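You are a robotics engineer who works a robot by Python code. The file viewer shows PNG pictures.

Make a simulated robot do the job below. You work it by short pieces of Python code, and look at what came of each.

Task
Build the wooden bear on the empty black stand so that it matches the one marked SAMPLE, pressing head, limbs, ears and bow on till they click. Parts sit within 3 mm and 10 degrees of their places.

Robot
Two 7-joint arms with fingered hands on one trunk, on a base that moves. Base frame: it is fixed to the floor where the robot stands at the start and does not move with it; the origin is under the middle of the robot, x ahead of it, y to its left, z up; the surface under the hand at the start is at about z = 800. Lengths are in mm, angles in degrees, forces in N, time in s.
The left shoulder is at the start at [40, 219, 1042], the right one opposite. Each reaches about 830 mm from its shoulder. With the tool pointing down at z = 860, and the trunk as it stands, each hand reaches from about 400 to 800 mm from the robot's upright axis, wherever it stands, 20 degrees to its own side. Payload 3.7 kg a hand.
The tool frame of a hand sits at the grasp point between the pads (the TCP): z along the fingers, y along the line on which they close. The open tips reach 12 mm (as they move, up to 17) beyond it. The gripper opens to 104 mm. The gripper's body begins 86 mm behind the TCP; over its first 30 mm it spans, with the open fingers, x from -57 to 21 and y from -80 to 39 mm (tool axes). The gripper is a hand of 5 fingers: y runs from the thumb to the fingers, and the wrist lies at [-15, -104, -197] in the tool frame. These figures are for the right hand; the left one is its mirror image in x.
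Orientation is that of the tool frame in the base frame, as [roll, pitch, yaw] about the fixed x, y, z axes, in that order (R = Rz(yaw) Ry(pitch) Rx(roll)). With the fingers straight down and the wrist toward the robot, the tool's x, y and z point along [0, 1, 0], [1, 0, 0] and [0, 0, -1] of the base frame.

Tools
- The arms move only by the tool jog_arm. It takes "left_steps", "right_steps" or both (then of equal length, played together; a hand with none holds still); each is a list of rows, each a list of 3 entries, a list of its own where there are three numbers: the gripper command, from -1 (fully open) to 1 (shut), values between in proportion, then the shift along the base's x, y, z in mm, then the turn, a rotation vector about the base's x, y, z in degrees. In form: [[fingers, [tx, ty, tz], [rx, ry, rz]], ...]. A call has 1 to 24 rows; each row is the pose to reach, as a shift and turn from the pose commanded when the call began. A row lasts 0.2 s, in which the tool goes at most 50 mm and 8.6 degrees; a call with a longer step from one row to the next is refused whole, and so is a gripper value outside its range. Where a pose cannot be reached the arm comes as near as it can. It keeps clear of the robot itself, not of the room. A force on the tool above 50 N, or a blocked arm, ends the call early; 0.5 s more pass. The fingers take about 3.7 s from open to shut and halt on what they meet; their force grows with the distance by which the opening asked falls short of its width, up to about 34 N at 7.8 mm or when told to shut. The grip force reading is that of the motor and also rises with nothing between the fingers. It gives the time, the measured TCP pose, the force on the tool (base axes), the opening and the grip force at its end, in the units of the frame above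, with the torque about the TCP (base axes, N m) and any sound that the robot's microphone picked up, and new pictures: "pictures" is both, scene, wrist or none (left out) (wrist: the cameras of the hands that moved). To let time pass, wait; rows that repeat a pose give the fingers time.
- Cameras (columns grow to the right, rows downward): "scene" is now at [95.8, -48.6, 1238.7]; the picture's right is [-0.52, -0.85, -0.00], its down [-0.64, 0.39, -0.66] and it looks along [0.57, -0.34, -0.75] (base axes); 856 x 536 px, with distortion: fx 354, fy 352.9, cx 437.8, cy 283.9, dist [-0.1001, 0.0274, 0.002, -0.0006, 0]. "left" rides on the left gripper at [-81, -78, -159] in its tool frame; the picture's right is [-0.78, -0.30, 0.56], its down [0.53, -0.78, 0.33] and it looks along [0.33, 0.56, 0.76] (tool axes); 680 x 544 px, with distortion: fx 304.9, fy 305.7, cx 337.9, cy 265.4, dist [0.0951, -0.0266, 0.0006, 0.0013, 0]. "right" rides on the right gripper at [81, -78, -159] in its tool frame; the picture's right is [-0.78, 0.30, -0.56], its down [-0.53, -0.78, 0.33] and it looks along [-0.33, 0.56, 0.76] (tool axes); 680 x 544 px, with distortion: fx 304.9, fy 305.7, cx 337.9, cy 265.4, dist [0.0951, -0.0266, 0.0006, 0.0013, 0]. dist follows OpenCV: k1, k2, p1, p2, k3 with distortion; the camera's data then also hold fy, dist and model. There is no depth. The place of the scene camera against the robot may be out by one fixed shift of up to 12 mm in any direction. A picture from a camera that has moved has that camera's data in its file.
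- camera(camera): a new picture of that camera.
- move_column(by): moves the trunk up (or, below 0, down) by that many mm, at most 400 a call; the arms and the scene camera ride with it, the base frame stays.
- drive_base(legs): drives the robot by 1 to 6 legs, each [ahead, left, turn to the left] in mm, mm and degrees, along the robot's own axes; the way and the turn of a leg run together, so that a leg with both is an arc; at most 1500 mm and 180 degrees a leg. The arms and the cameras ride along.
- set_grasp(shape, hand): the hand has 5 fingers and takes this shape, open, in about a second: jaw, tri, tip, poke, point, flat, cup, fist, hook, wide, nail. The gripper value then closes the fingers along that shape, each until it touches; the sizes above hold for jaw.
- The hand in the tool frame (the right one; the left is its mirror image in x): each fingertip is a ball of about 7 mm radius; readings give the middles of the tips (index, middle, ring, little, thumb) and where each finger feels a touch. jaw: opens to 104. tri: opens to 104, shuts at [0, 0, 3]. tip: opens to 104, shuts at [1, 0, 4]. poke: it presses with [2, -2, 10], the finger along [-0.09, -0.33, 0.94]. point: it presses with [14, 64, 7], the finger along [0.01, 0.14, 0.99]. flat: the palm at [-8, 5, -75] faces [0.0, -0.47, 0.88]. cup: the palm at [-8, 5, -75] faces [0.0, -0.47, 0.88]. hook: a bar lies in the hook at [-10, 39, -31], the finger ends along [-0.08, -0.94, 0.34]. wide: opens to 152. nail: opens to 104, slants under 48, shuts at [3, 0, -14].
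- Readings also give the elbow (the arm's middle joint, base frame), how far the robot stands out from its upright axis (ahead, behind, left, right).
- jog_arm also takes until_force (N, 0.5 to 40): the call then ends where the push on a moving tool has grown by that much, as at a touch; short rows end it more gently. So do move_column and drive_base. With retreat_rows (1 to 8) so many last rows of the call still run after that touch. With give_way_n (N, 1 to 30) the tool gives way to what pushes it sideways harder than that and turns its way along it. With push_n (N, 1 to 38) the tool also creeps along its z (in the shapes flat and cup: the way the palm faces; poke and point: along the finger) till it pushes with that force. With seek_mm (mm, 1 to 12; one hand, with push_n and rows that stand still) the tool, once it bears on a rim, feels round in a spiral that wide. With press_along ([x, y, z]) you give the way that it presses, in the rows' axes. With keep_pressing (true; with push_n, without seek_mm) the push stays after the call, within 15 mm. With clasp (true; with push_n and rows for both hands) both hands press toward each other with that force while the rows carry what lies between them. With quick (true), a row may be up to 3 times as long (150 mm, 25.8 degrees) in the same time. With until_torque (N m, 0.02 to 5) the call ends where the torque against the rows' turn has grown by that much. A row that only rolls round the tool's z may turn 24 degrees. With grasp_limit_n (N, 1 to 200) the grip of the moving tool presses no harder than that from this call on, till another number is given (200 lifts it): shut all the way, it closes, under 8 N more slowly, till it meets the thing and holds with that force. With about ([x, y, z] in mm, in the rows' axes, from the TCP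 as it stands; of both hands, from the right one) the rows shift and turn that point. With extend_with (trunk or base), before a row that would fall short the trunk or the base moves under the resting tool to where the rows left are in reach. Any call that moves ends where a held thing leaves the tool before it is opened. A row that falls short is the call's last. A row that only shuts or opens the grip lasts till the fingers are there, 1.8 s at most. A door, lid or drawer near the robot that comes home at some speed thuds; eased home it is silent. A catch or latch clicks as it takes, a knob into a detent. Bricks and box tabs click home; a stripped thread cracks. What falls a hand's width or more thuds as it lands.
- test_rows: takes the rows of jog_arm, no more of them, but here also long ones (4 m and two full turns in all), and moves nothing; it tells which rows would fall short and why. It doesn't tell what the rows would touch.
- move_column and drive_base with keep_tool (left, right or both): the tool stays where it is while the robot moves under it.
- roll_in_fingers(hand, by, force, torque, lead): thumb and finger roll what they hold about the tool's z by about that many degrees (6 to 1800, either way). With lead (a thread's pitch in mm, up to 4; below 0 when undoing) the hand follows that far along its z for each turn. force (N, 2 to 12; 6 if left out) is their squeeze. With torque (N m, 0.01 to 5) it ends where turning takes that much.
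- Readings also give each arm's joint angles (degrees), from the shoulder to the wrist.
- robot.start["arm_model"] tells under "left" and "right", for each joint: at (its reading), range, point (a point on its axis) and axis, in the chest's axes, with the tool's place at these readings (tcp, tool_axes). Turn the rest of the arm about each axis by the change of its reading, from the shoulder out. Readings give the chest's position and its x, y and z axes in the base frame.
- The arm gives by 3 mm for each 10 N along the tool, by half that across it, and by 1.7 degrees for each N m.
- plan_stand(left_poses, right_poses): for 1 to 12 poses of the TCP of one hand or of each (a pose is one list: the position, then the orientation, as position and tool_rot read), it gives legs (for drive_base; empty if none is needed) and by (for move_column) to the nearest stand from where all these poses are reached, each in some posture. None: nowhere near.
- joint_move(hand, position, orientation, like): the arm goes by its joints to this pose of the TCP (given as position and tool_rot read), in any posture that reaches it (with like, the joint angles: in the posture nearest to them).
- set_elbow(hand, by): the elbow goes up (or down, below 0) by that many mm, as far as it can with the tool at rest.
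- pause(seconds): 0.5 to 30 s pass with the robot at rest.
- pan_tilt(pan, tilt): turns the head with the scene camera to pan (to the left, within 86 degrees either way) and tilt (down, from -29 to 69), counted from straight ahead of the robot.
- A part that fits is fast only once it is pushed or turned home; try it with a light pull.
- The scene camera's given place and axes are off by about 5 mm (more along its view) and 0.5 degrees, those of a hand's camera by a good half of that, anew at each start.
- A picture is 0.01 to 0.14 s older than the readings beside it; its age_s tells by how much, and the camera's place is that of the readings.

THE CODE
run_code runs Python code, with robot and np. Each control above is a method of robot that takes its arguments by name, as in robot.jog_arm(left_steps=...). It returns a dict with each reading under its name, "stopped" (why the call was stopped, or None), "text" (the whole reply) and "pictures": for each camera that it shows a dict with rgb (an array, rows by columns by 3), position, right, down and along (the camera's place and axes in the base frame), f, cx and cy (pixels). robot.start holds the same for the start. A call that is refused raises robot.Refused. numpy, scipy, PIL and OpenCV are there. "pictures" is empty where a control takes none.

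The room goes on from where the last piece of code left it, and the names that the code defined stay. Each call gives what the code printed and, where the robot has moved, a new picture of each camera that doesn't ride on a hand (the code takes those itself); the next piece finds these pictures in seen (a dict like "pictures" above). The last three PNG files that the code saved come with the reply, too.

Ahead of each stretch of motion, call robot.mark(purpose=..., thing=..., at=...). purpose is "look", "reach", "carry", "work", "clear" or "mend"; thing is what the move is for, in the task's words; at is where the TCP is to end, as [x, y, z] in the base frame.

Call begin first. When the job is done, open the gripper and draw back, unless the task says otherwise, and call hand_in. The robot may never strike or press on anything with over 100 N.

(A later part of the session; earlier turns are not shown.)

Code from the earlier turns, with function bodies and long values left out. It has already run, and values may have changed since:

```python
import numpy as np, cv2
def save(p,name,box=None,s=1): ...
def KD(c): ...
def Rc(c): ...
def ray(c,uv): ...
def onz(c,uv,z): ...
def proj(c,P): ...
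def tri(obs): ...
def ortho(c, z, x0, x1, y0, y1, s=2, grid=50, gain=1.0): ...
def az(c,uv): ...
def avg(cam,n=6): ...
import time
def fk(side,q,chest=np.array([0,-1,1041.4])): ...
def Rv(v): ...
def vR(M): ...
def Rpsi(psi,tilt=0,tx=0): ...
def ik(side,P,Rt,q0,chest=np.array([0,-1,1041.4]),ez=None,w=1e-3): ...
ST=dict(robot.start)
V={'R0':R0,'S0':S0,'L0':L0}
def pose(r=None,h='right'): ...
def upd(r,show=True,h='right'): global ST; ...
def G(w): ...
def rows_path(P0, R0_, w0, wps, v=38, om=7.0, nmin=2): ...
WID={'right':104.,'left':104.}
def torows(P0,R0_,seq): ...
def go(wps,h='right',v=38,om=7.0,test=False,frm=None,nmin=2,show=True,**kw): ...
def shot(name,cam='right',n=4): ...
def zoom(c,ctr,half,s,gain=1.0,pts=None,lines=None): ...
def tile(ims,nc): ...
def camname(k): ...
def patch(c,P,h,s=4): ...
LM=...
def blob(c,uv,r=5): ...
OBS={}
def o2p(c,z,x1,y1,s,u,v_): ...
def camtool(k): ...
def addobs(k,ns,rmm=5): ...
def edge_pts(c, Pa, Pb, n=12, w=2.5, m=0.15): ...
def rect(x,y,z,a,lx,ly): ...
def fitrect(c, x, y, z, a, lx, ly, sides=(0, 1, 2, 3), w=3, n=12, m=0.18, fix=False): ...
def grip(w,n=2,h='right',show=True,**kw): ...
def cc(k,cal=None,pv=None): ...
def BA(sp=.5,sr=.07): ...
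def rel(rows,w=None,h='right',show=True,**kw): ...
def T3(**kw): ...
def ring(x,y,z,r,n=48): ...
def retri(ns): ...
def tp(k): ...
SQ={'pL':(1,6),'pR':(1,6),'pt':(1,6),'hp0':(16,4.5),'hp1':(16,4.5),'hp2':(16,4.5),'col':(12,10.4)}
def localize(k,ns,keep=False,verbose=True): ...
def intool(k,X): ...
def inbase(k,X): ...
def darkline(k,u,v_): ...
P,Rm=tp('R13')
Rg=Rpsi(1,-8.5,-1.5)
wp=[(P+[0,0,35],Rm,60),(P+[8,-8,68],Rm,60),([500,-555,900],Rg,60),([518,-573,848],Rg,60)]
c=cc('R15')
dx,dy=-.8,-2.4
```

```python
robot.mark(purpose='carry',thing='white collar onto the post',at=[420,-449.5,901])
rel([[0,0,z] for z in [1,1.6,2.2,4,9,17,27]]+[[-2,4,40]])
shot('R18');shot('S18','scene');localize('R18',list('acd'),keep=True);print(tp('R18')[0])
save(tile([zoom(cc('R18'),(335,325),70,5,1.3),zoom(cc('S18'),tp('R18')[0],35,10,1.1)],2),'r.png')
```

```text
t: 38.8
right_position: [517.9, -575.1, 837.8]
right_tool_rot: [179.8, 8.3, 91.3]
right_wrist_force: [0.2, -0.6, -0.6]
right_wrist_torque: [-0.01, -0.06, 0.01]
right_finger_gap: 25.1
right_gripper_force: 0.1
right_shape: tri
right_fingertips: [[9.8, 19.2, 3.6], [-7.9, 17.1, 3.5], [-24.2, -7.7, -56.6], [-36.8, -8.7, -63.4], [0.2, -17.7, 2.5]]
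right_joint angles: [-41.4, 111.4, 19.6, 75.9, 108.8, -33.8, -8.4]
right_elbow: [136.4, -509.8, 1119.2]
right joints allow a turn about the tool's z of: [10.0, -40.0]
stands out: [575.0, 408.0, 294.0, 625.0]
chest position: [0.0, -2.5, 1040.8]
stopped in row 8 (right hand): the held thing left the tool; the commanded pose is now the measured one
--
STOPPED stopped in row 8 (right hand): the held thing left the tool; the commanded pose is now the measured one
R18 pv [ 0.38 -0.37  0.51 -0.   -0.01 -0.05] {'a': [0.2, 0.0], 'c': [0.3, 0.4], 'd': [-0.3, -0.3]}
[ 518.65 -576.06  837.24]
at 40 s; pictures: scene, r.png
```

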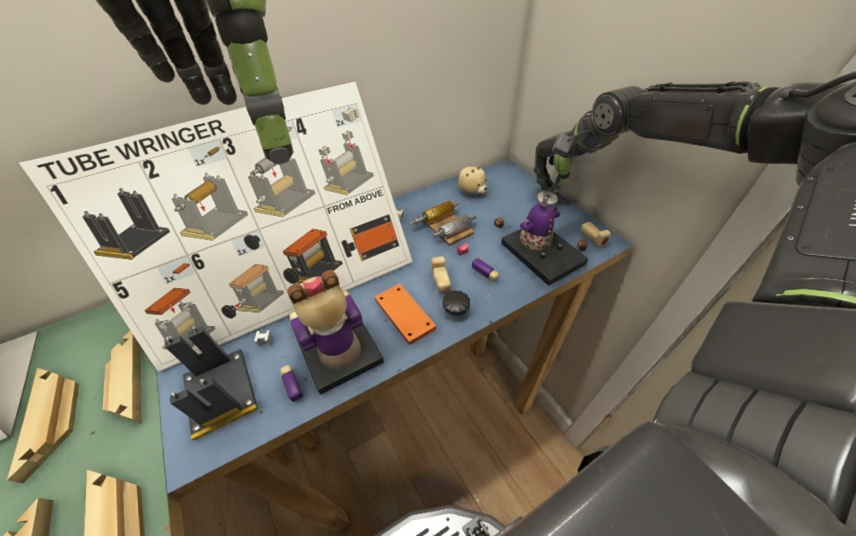

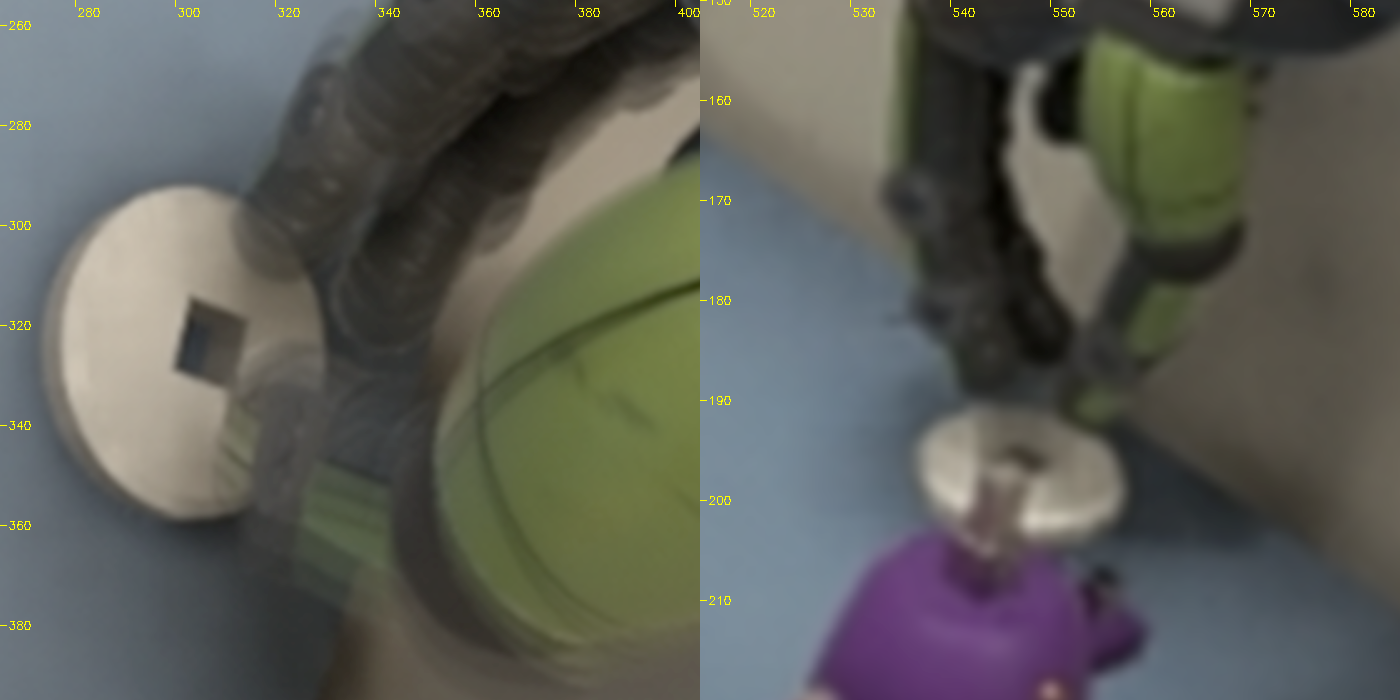

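```python
robot.mark(purpose='mend',thing='white collar, grip anew with the nail pinch',at=[522,-576,808])
upd(robot.set_grasp(shape='nail',hand='right'));WID['right']=104
rel([[0,0,-z] for z in np.linspace(1,9,9)],w=52)
shot('R19');shot('S19','scene');localize('R19',list('acd'),keep=True);print(tp('R19')[0])
print(inbase('R19',ST['right_fingertips']))
print(fitrect(cc('R19'),522,-575,809,13,10.4,10.4,w=4))
save(tile([zoom(cc('R19'),(335,325),70,5,1.3),zoom(cc('S19'),tp('R19')[0],35,10,1.4)],2),'r.png')
```

```text
t: 40.5
right_position: [518.3, -575.2, 837.6]
right_tool_rot: [179.8, 8.4, 91.3]
right_wrist_force: [0.0, -0.5, 0.5]
right_wrist_torque: [-0.01, 0.0, 0.01]
right_finger_gap: 94.0
right_gripper_force: 0.0
right_shape: nail
right_fingertips: [[1.9, 52.8, 3.8], [-9.5, -5.3, -44.3], [-25.0, -7.0, -54.8], [-35.5, -8.8, -62.4], [0.7, -56.4, 2.1]]
right_joint angles: [-41.5, 111.5, 19.6, 75.9, 108.8, -33.8, -8.4]
right_elbow: [136.4, -509.8, 1119.2]
stands out: [580.0, 408.0, 294.0, 625.0]
chest position: [0.2, -2.6, 1040.8]
--
t: 42.9
right_position: [517.3, -577.2, 827.9]
right_tool_rot: [179.8, 8.3, 91.3]
right_wrist_force: [0.2, 0.9, -0.6]
right_wrist_torque: [0.05, -0.02, 0.02]
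right_finger_gap: 52.6
right_gripper_force: 0.0
right_shape: nail
right_fingertips: [[0.8, 32.5, -11.0], [-9.5, -3.6, -48.0], [-25.0, -7.0, -54.8], [-37.2, -9.3, -62.2], [0.5, -33.3, -12.0]]
right_joint angles: [-43.0, 111.3, 19.8, 75.8, 108.9, -32.5, -8.5]
right_elbow: [135.6, -511.2, 1117.3]
right joints allow a turn about the tool's z of: [0.0, -40.0]
stands out: [586.0, 408.0, 294.0, 626.0]
chest position: [0.2, -2.6, 1040.8]
--
R19 pv [ 0.28 -0.28  0.09 -0.   -0.   -0.03] {'a': [0.2, 0.1], 'c': [0.1, 0.2], 'd': [-0.1, -0.2]}
[ 518.18 -576.65  827.92]
[[ 550.58 -573.47  838.77]
 [ 514.51 -579.16  876.78]
 [ 511.44 -593.59  885.75]
 [ 509.39 -604.63  894.84]
 [ 484.8  -575.23  839.63]]
(array([ 522.25, -576.85,   14.94,    9.93,   10.36]), 0.08)
at 43 s; pictures: scene, r.png
```

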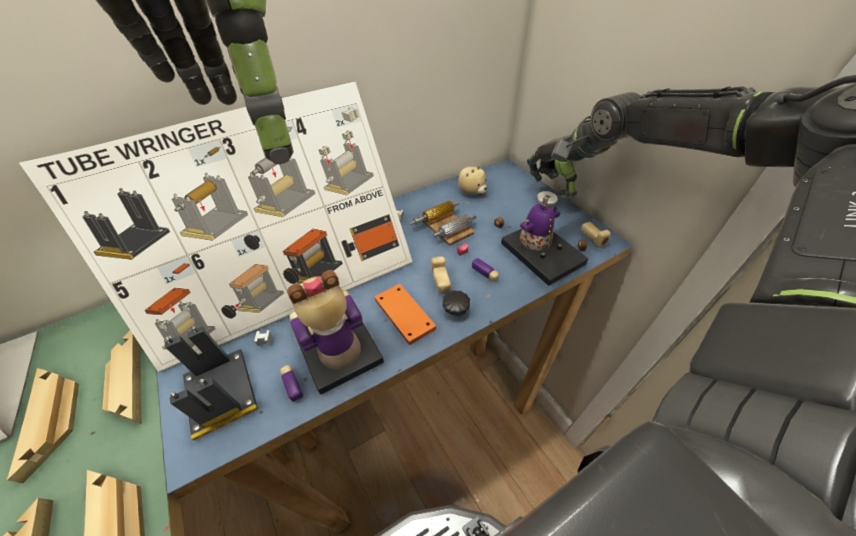

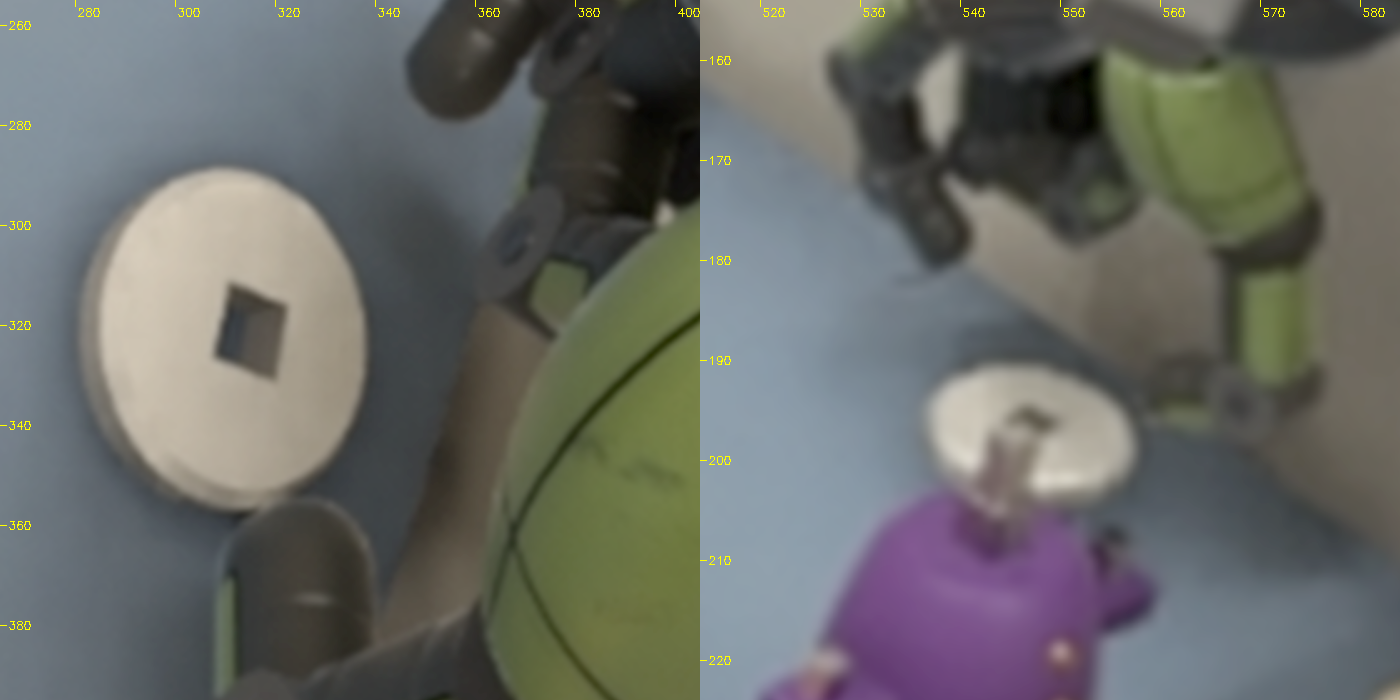

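```python
dx,dy=4.3,-1.6
rel([[dx*min(1,z/10),dy*min(1,z/10),-z] for z in [4,9,14,19,23,26,28,30,31.5,33,34]],until_force=2.5)
shot('R20');localize('R20',list('acd'),keep=True);print(tp('R20')[0])
print(inbase('R20',ST['right_fingertips'])[[0,4]])
print(fitrect(cc('R20'),522,-576.5,809,14,10.4,10.4,w=4))
save(zoom(cc('R20'),(335,325),80,5,1.3),'r.png')
```

```text
t: 45.7
right_position: [523.3, -577.6, 797.7]
right_tool_rot: [179.7, 8.3, 91.3]
right_wrist_force: [-0.5, -0.4, 0.6]
right_wrist_torque: [-0.05, -0.04, 0.02]
right_finger_gap: 52.2
right_gripper_force: 0.1
right_shape: nail
right_fingertips: [[0.8, 32.5, -11.0], [-9.5, -3.6, -48.0], [-25.0, -7.0, -54.8], [-37.2, -9.3, -62.2], [0.5, -33.3, -12.0]]
right_touch: [[3.9, 30.5, -3.0], -, -, -, -]
right_joint angles: [-50.7, 112.4, 22.2, 73.5, 111.6, -27.9, -10.2]
right_elbow: [152.3, -509.6, 1107.7]
right joints allow a turn about the tool's z of: [0.0, -30.0]
stands out: [591.0, 408.0, 293.0, 627.0]
chest position: [0.2, -2.5, 1040.8]
stopped in row 11 (right hand): the force on the tool changed by as much as was asked; the commanded pose now lies on the row's line, as far along as the tool got
--
STOPPED stopped in row 11 (right hand): the force on the tool changed by as much as was asked; the commanded pose now lies on the row's line, as far along as the tool got
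R20 pv [ 0.41  0.   -0.27  0.    0.01 -0.02] {'a': [-0.1, 0.0], 'c': [0.1, 0.3], 'd': [0.0, -0.3]}
[ 523.54 -578.08  797.29]
[[ 555.92 -574.94  808.22]
 [ 490.13 -576.62  808.92]]
(array([ 521.75, -576.96,   14.17,   10.1 ,   10.62]), 0.06)
at 46 s; pictures: scene, r.png
```

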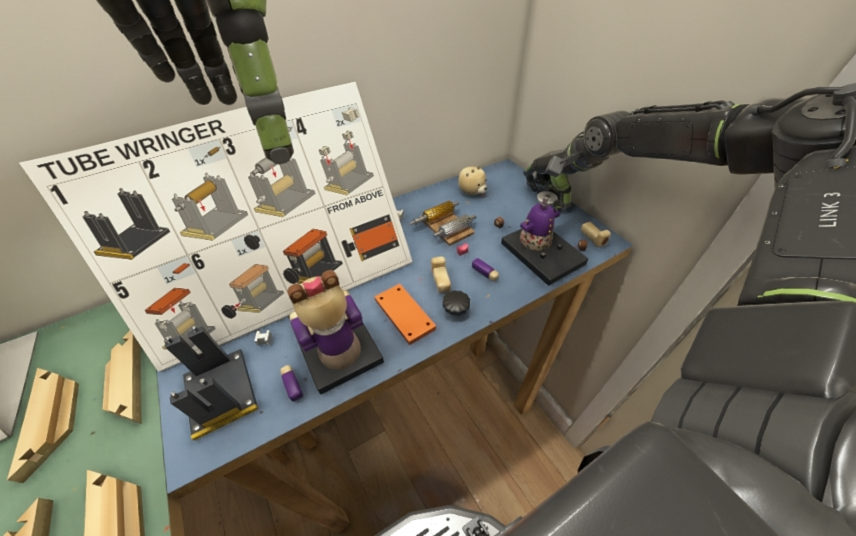

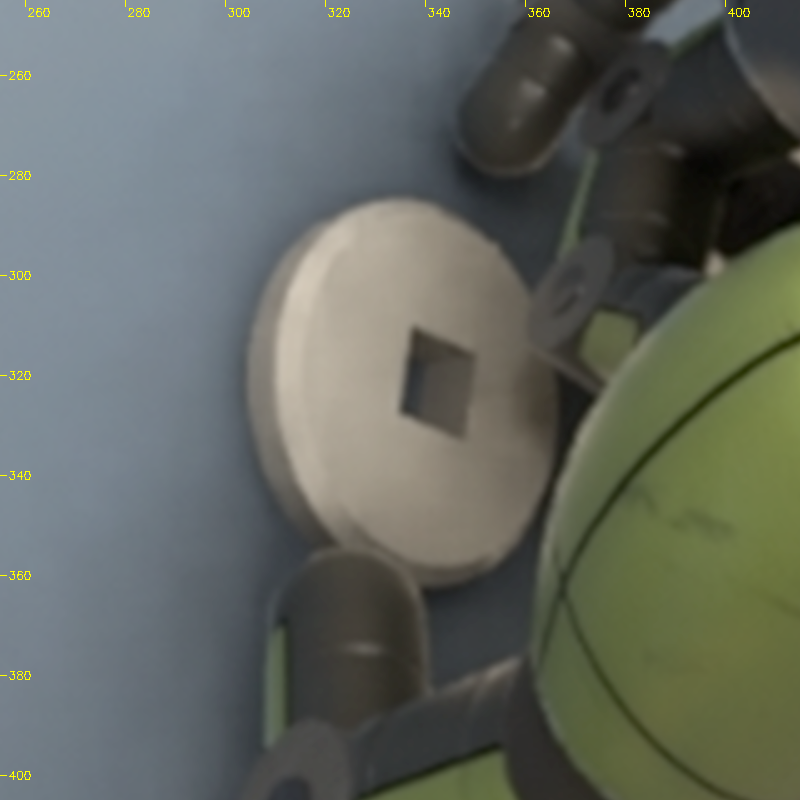

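```python
rel([[0,0,0]]*2,w=0,grasp_limit_n=5,push_n=3,press_along=[0,0,-1])
shot('R21');localize('R21',list('acd'),keep=True);print(tp('R21')[0])
print(inbase('R21',ST['right_fingertips'])[[0,4]])
def touches(k): 
    t=V[k]['st'].get('right_touch') or []
    return [None if x is None else inbase(k,x).round(1).tolist() for x in t]
print(touches('R21'))
save(zoom(cc('R21'),(335,325),80,5,1.3),'r.png')
```

```text
t: 47.5
right_position: [522.0, -576.8, 797.5]
right_tool_rot: [179.7, 8.4, 91.3]
right_wrist_force: [-0.4, 0.4, 3.2]
right_mean force: [-0.47, 0.24, 3.62]
right_wrist_torque: [0.0, 0.05, -0.01]
right_finger_gap: 38.3
right_gripper_force: 4.9
right_shape: nail
right_fingertips: [[2.1, 25.9, -14.2], [-8.4, -3.8, -56.5], [-24.7, -7.7, -63.1], [-37.2, -6.8, -68.6], [1.1, -27.5, -15.2]]
right_touch: [[-2.8, 21.2, -9.0], -, -, -, [-1.6, -22.2, -7.5]]
right_joint angles: [-50.8, 112.5, 22.2, 73.6, 111.5, -27.8, -10.0]
right_elbow: [148.1, -507.0, 1107.5]
right joints allow a turn about the tool's z of: [0.0, -30.0]
stands out: [589.0, 408.0, 294.0, 626.0]
chest position: [-0.2, -2.1, 1040.8]
--
R21 pv [-0.35 -0.5  -0.64 -0.01  0.02 -0.01] {'a': [-0.0, 0.1]}
[ 524.36 -577.    796.12]
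[[ 550.08 -572.2   809.99]
 [ 496.71 -574.37  810.85]]
[[545.5, -577.9, 805.5], None, None, None, [502.1, -578.0, 803.7]]
at 48 s; pictures: scene, r.png
```

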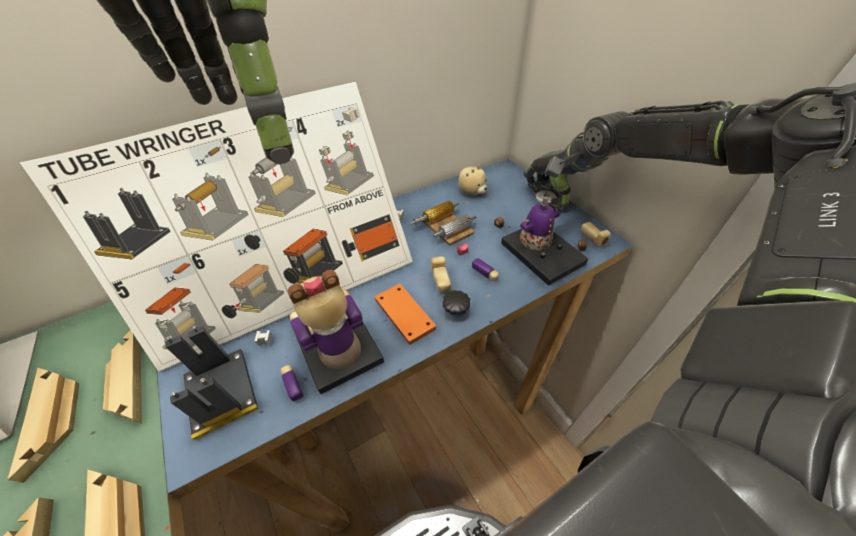

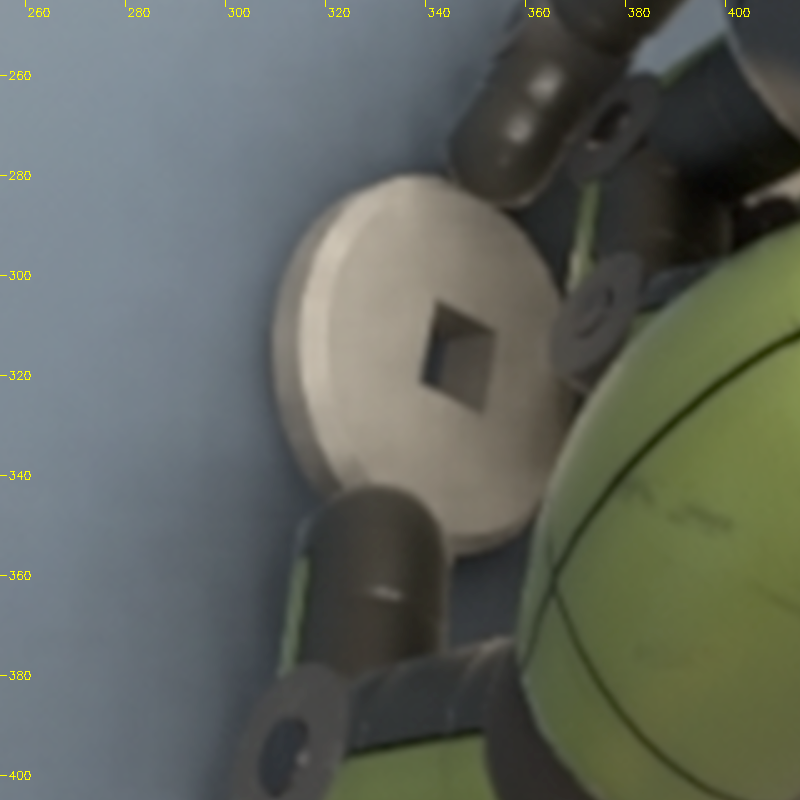

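```python
robot.mark(purpose='carry',thing='white collar onto the post',at=[421,-449.5,885])
rel([[0,0,z] for z in [3,10,18,26,34,42]])
shot('R22');shot('S22','scene');localize('R22',list('acd'),keep=True);print(tp('R22')[0]);print(touches('R22'))
save(tile([zoom(cc('R22'),(335,325),70,5,1.3),zoom(cc('S22'),tp('R22')[0],35,10,1.1)],2),'r.png')
```

```text
t: 49.1
right_position: [521.9, -577.1, 837.5]
right_tool_rot: [179.8, 8.4, 91.3]
right_wrist_force: [0.1, 0.5, 0.1]
right_wrist_torque: [0.0, 0.02, 0.0]
right_finger_gap: 37.6
right_gripper_force: 5.4
right_shape: nail
right_fingertips: [[2.1, 25.9, -14.2], [-7.8, -3.6, -57.6], [-24.5, -5.7, -63.9], [-36.9, -6.7, -68.6], [-0.1, -28.4, -13.9]]
right_touch: [[-1.9, 20.5, -8.8], -, -, -, [-1.9, -22.1, -6.8]]
right_joint angles: [-43.4, 111.8, 21.4, 74.5, 109.7, -34.1, -9.5]
right_elbow: [142.4, -509.0, 1119.4]
right joints allow a turn about the tool's z of: [10.0, -40.0]
stands out: [588.0, 408.0, 294.0, 627.0]
chest position: [0.2, -2.6, 1040.8]
--
R22 pv [-0.78 -0.22 -0.27 -0.    0.02 -0.03] {'a': [0.1, 0.0], 'c': [0.1, 0.3], 'd': [-0.2, -0.1]}
[ 522.44 -578.15  837.48]
[[542.9, -578.2, 846.5], None, None, None, [500.3, -579.6, 844.4]]
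at 49 s; pictures: scene, r.png
```

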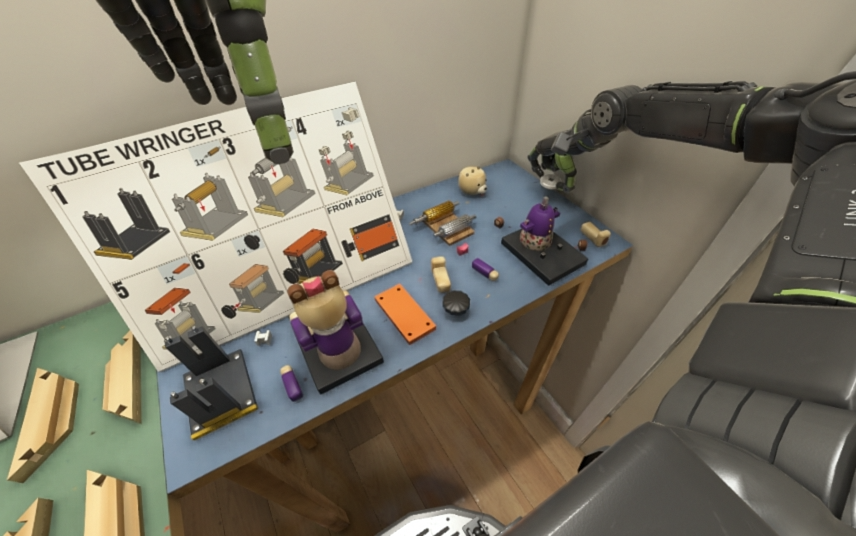

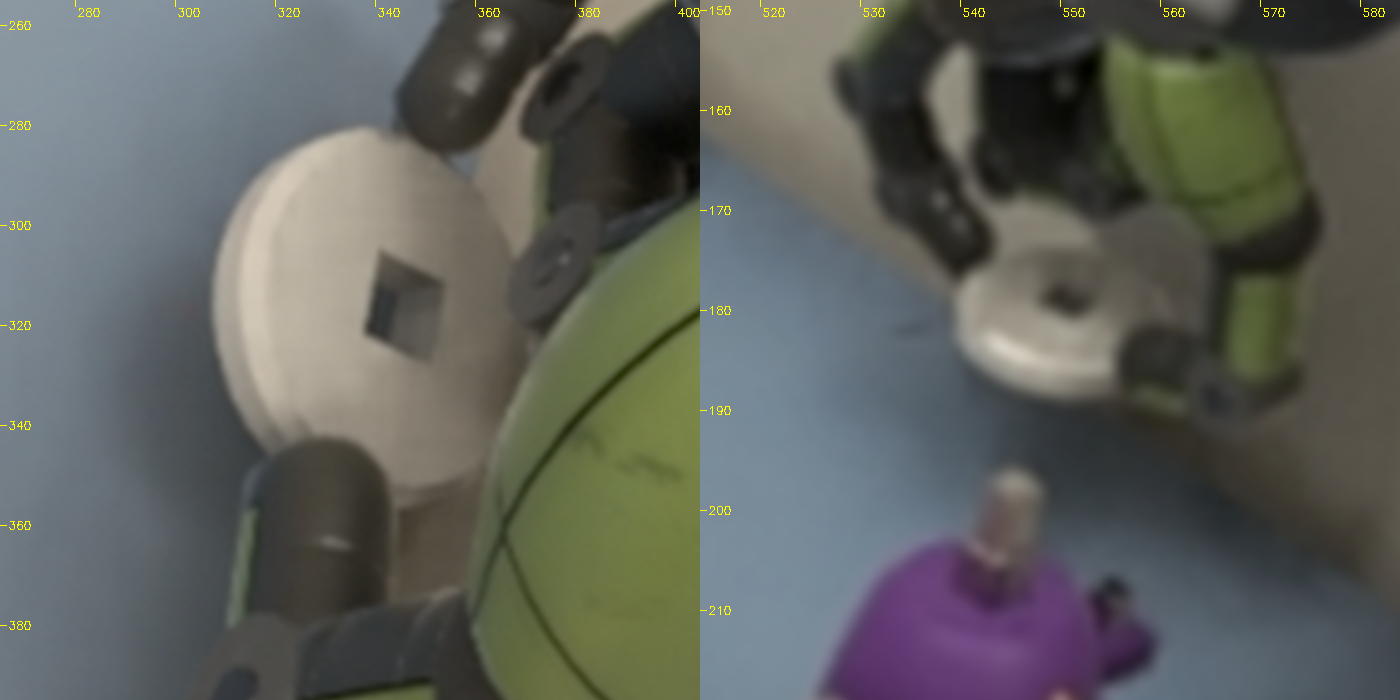

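```python
c=cc('R22');z=850.2
p_,e=fitrect(c,*onz(c,(345.7,316.3),z),14,10.4,10.4,w=3);print(p_,e)
print(tri([(c,proj(c,[p_[0],p_[1],z])),(cc('S22'),(550.6,178.6))]))
c21=cc('R21');print(fitrect(c21,*onz(c21,(346.5,316.3),809),14,10.4,10.4,w=3))
H=intool('R22',[[p_[0],p_[1],z],[p_[0],p_[1],z-9.3]]);print(H)
P,Rm=tp('R22');Rt=Rv([0,0,-12.5])@Rm
tgt=LM['pt']+[0.7,-.5,8]-Rt@H[1];print(tgt)
wp=[(P+[-8,14,45],Rm,0),(P+[-50,70,78],Rv([0,0,-7])@Rm,0),(tgt,Rt,0)]
go(wp,v=26,frm=(P,Rm))
shot('R23');shot('S23','scene');localize('R23',list('abdh')+['pL','pR'],keep=True)
c=cc('R23');X=inbase('R23',H);print(X)
print(fitrect(c,*X[0],1,10.4,10.4))
save(c,'r.png',s=2);save(zoom(cc('S23'),[422,-450,900],50,9,1.3,pts=[LM['pt'],X[0]]),'a.png')
```

```text
[ 521.54 -578.12   10.56   10.5    11.2 ] 0.05
(array([ 520.74, -576.57,  851.97]), [0.35, 0.35])
(array([ 523.84, -577.29,    9.48,   10.5 ,   10.56]), 0.03)
[[ -1.81  -0.86 -12.6 ]
 [ -0.45  -0.88  -3.4 ]]
[ 423.   -450.24  913.84]
t: 51.4
right_position: [422.4, -449.4, 913.8]
right_tool_rot: [179.5, 8.4, 78.9]
right_wrist_force: [-0.1, 0.4, -0.7]
right_wrist_torque: [0.01, 0.0, 0.0]
right_finger_gap: 36.5
right_gripper_force: 4.5
right_shape: nail
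right_fingertips: [[2.0, 26.5, -12.2], [-7.8, -3.6, -57.6], [-25.4, -5.3, -63.9], [-36.9, -6.7, -68.6], [2.2, -26.7, -13.8]]
right_touch: [[-2.3, 22.5, -7.1], -, -, -, [-2.6, -21.9, -7.4]]
right_joint angles: [4.8, 112.8, -6.5, 118.1, 76.8, -54.4, 45.7]
right_elbow: [50.8, -512.1, 1160.2]
right joints allow a turn about the tool's z of: [150.0, -190.0]
stands out: [490.0, 408.0, 293.0, 590.0]
chest position: [0.2, -2.1, 1040.8]
--
R23 pv [ 0.11 -0.08 -0.55  0.01 -0.01 -0.03] {'a': [-0.2, -0.0], 'b': [0.6, 0.0], 'd': [-0.2, 0.0], 'h': [-0.2, -0.3], 'pL': [-0.1, 0.2], 'pR': [-0.1, 0.0]}
[[ 421.84 -448.96  925.18]
 [ 421.89 -448.95  915.88]]
(array([ 422.14, -447.5 ,   -0.65,   10.24,   11.6 ]), 0.08)
at 51 s; pictures: scene, r.png, a.png
```

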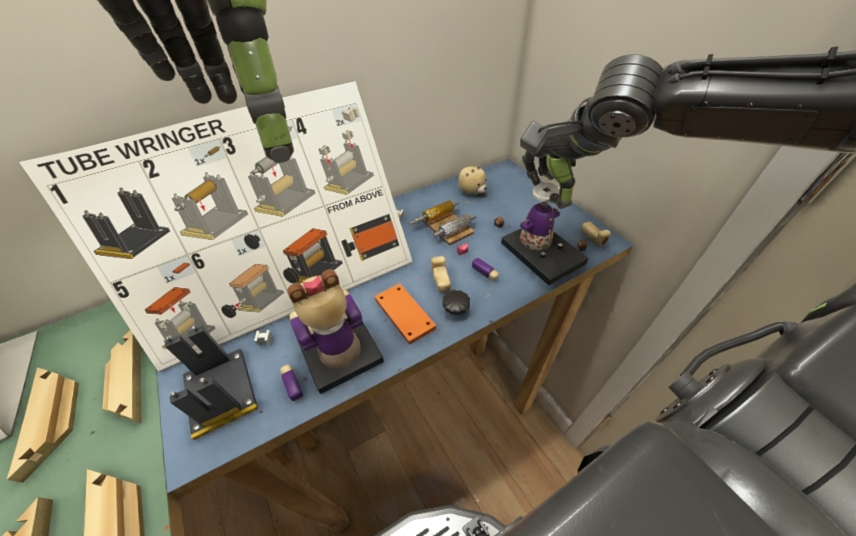

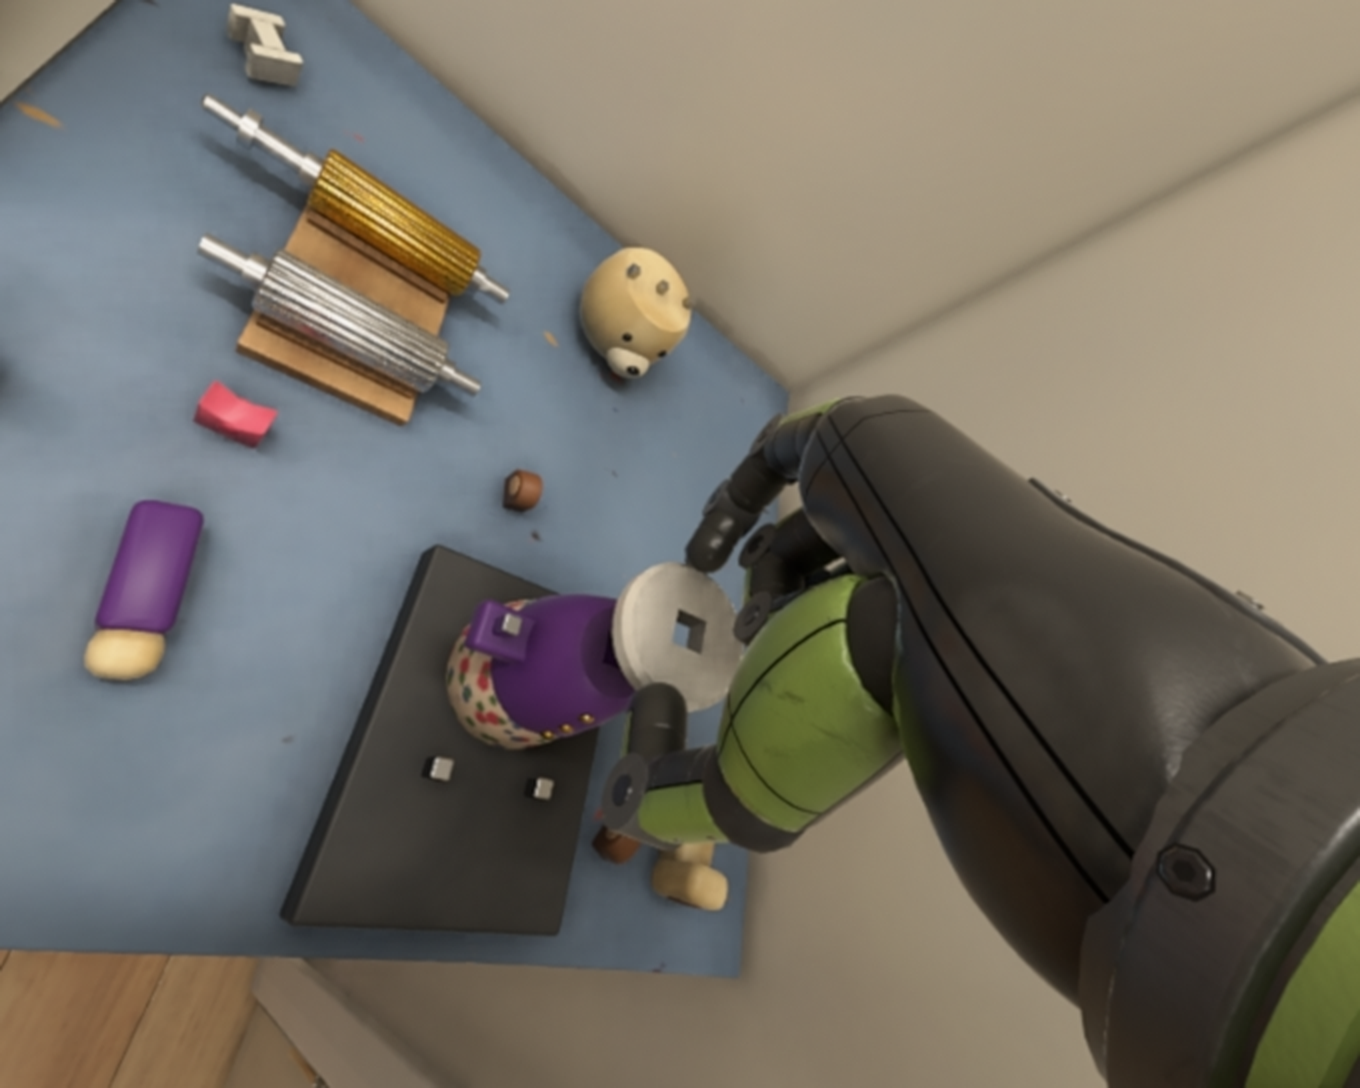

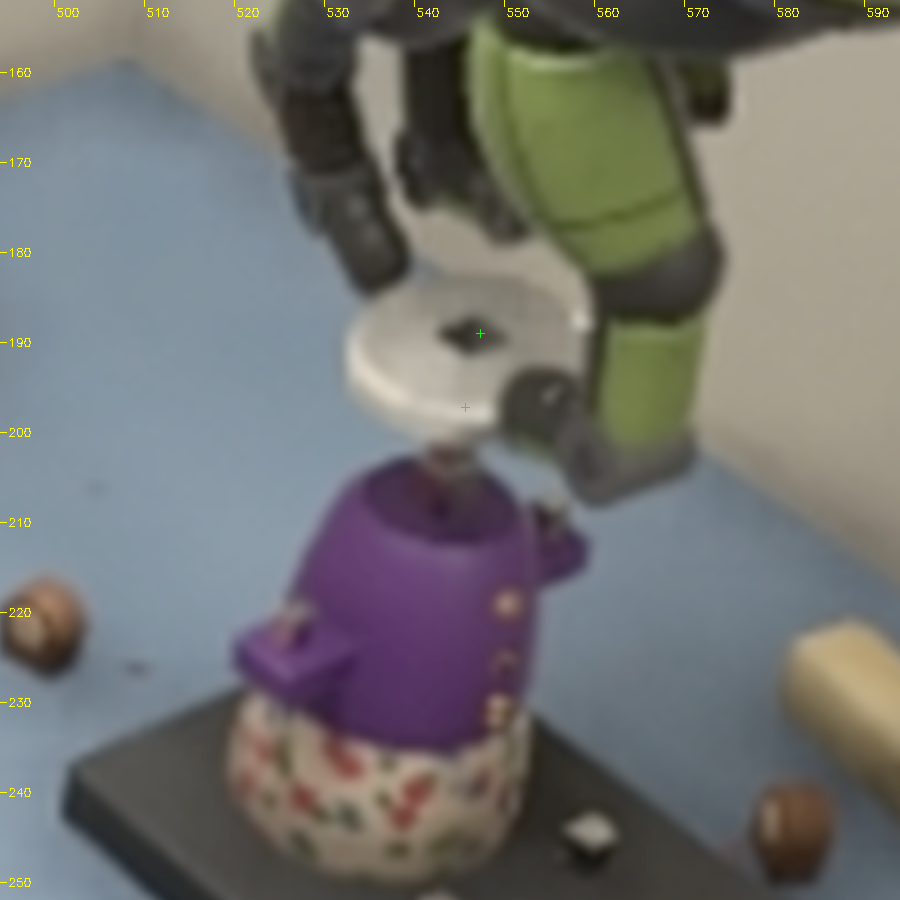

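```python
P,Rm=tp('R23');ctr=np.array([422.05,-448.15,920.7]);ct=intool('R23',ctr)
Rt=Rpsi(-10.3,-.5);rv=vR(Rt@Rm.T);print(rv)
rows=[]
for f,z in[(.35,.5),(.7,1.5),(1,3),(1,6),(1,10),(1,14),(1,17),(1,20),(1,23),(1,26),(1,28),(1,30),(1,31)]:
    cpos=ctr+f*np.array([421.3-ctr[0],-449.5-ctr[1],0])-[0,0,z]
    rows.append(list(cpos-Rv(rv*f)@Rm@ct-P)+list(rv*f))
rel(rows,until_force=2.5)
shot('R24');shot('S24','scene');localize('R24',list('abdh')+['pL','pR'],keep=True)
c=cc('R24');print(inbase('R24',ct))
save(tile([zoom(c,(325,330),80,5,1.3),zoom(cc('S24'),[422,-450,890],40,10,1.3,pts=[LM['pt']])],2),'a.png')
```

```text
[ 7.75 -1.03  0.65]
t: 54.4
right_position: [422.7, -449.8, 886.7]
right_tool_rot: [-179.7, 0.8, 79.5]
right_wrist_force: [-0.1, -0.1, 1.1]
right_wrist_torque: [0.01, -0.01, 0.0]
right_finger_gap: 36.5
right_gripper_force: 4.9
right_shape: nail
right_fingertips: [[2.0, 26.5, -12.2], [-7.8, -3.6, -57.6], [-25.4, -5.3, -63.9], [-36.9, -6.7, -68.6], [2.2, -26.7, -13.8]]
right_touch: [[-1.7, 21.3, -8.0], -, -, -, [-2.2, -21.6, -7.8]]
right_joint angles: [11.9, 107.8, -15.9, 116.0, 79.9, -49.8, 41.5]
right_elbow: [38.1, -523.4, 1133.3]
right joints allow a turn about the tool's z of: [160.0, -190.0]
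stands out: [489.0, 408.0, 293.0, 596.0]
chest position: [-0.0, -2.1, 1040.8]
stopped in row 13 (right hand): the force on the tool changed by as much as was asked; the commanded pose now lies on the row's line, as far along as the tool got
--
STOPPED stopped in row 13 (right hand): the force on the tool changed by as much as was asked; the commanded pose now lies on the row's line, as far along as the tool got
R24 pv [ 0.18 -0.12  0.    0.   -0.01  0.01] {'a': [-0.2, -0.0], 'b': [0.4, 0.0], 'd': [-0.2, 0.0], 'h': [-0.2, -0.3], 'pL': [0.1, 0.2]}
[ 420.89 -448.97  894.85]
at 54 s; pictures: scene, a.png
```

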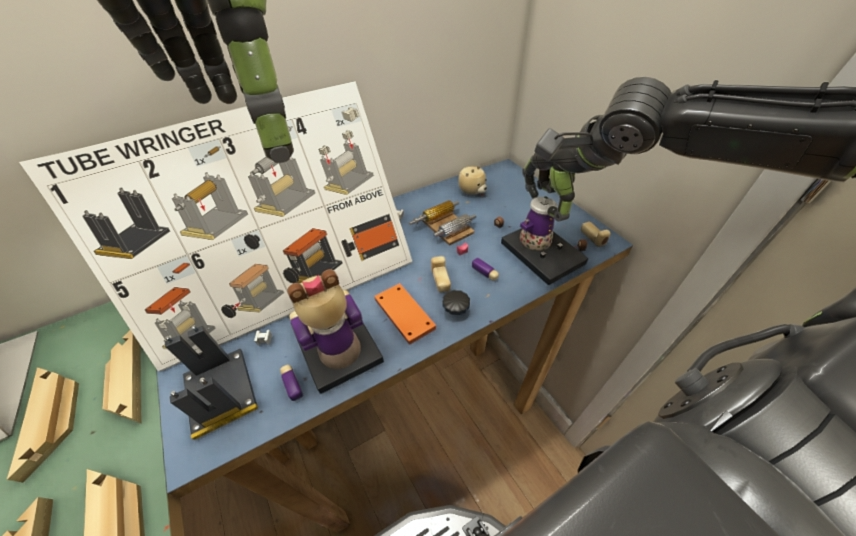

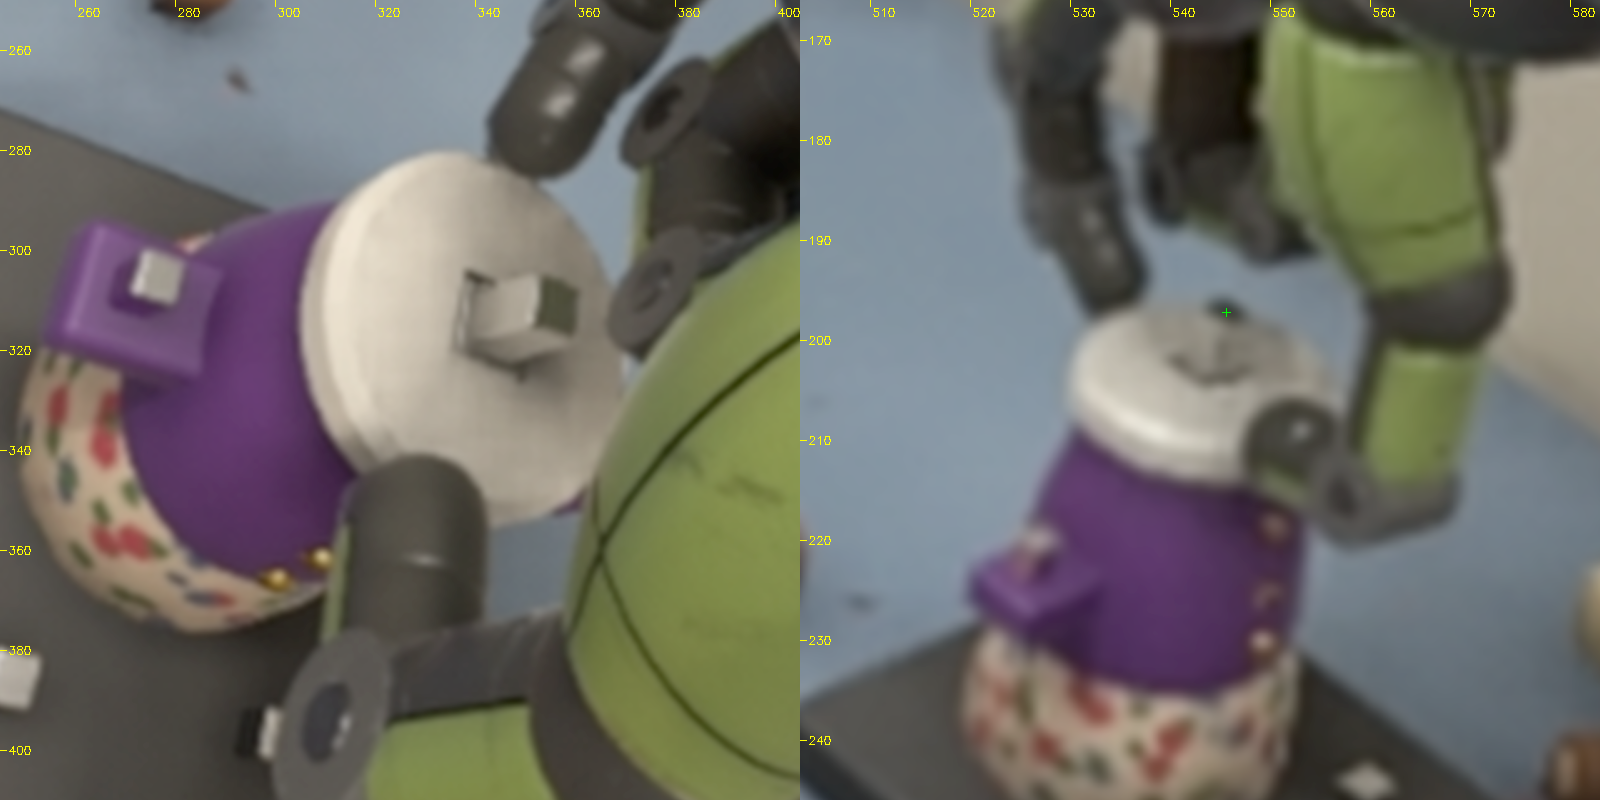

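```python
for key in [x for x in OBS if x[1]=='col' and x[0] in('R17','R18')]: del OBS[key]
p_,e=fitrect(cc('R24'),*LM['pt'],1,6,6);print('pt',p_,e);OBS[('R24','pt')]=proj(cc('R24'),[p_[0],p_[1],LM['pt'][2]])
LM['aL']=np.array([421.5,-415.6,876]);SQ['aL']=(2,6)
for k in('R23','R24'):
    p_,e=fitrect(cc(k),*LM['aL'],1,6,6);print('aL',p_,e);OBS[(k,'aL')]=proj(cc(k),[p_[0],p_[1],876])
t0=time.time();BA();print(time.time()-t0)
for n in ['hp0','hp1','hp2','pt','pL','pR','aL']: print(n,LM[n])
hx,hy=LM['hp1'][:2]
def headlines(hx,hy,zb=800): return [ring(hx,hy,zb+z,30*np.sqrt(1-((z-25)/34)**2)) for z in(0,8,16,24,32,40,47)]
save(tile([zoom(cc(k),[hx,hy,825],h,280/h,1.1,lines=headlines(hx,hy)) for k,h in(('R9',90),('R15',70),('R20',80),('R13',40),('R16',70),('S0',20))],3),'a.png')
```

```text
pt [ 421.76 -450.08    2.44    6.06    5.62] 0.07
aL [ 421.3  -415.56    0.1     5.58    5.57] 0.06
aL [ 421.26 -415.56    1.68    5.61    5.42] 0.06
right [ 0.85  1.68  3.85  0.36 -0.24 -0.23] +- [0.64 0.58 0.8  0.07 0.07 0.1 ]
scene [-8.45 -5.48 -7.18  0.08 -0.27 -0.51] +- [2.04 1.73 1.71 0.15 0.18 0.15]
left [ 0.37 -1.09 -0.29  0.01 -0.07 -0.08] +- [1.33 1.32 1.48 0.14 0.16 0.13]
table 800.3316539460335 0.9399703952922676 rms 0.46488187076126164
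  res R1 hp2 [0.63 0.54]
3.113546371459961
hp0 [ 625.3  -437.07  854.54]
hp1 [ 630.53 -455.88  854.74]
hp2 [ 636.56 -474.87  853.29]
pt [ 421.45 -449.38  909.96]
pL [ 380.87 -428.55  825.42]
pR [ 381.36 -470.93  824.65]
aL [ 421.33 -415.4   876.07]
at 54 s; pictures: a.png
```

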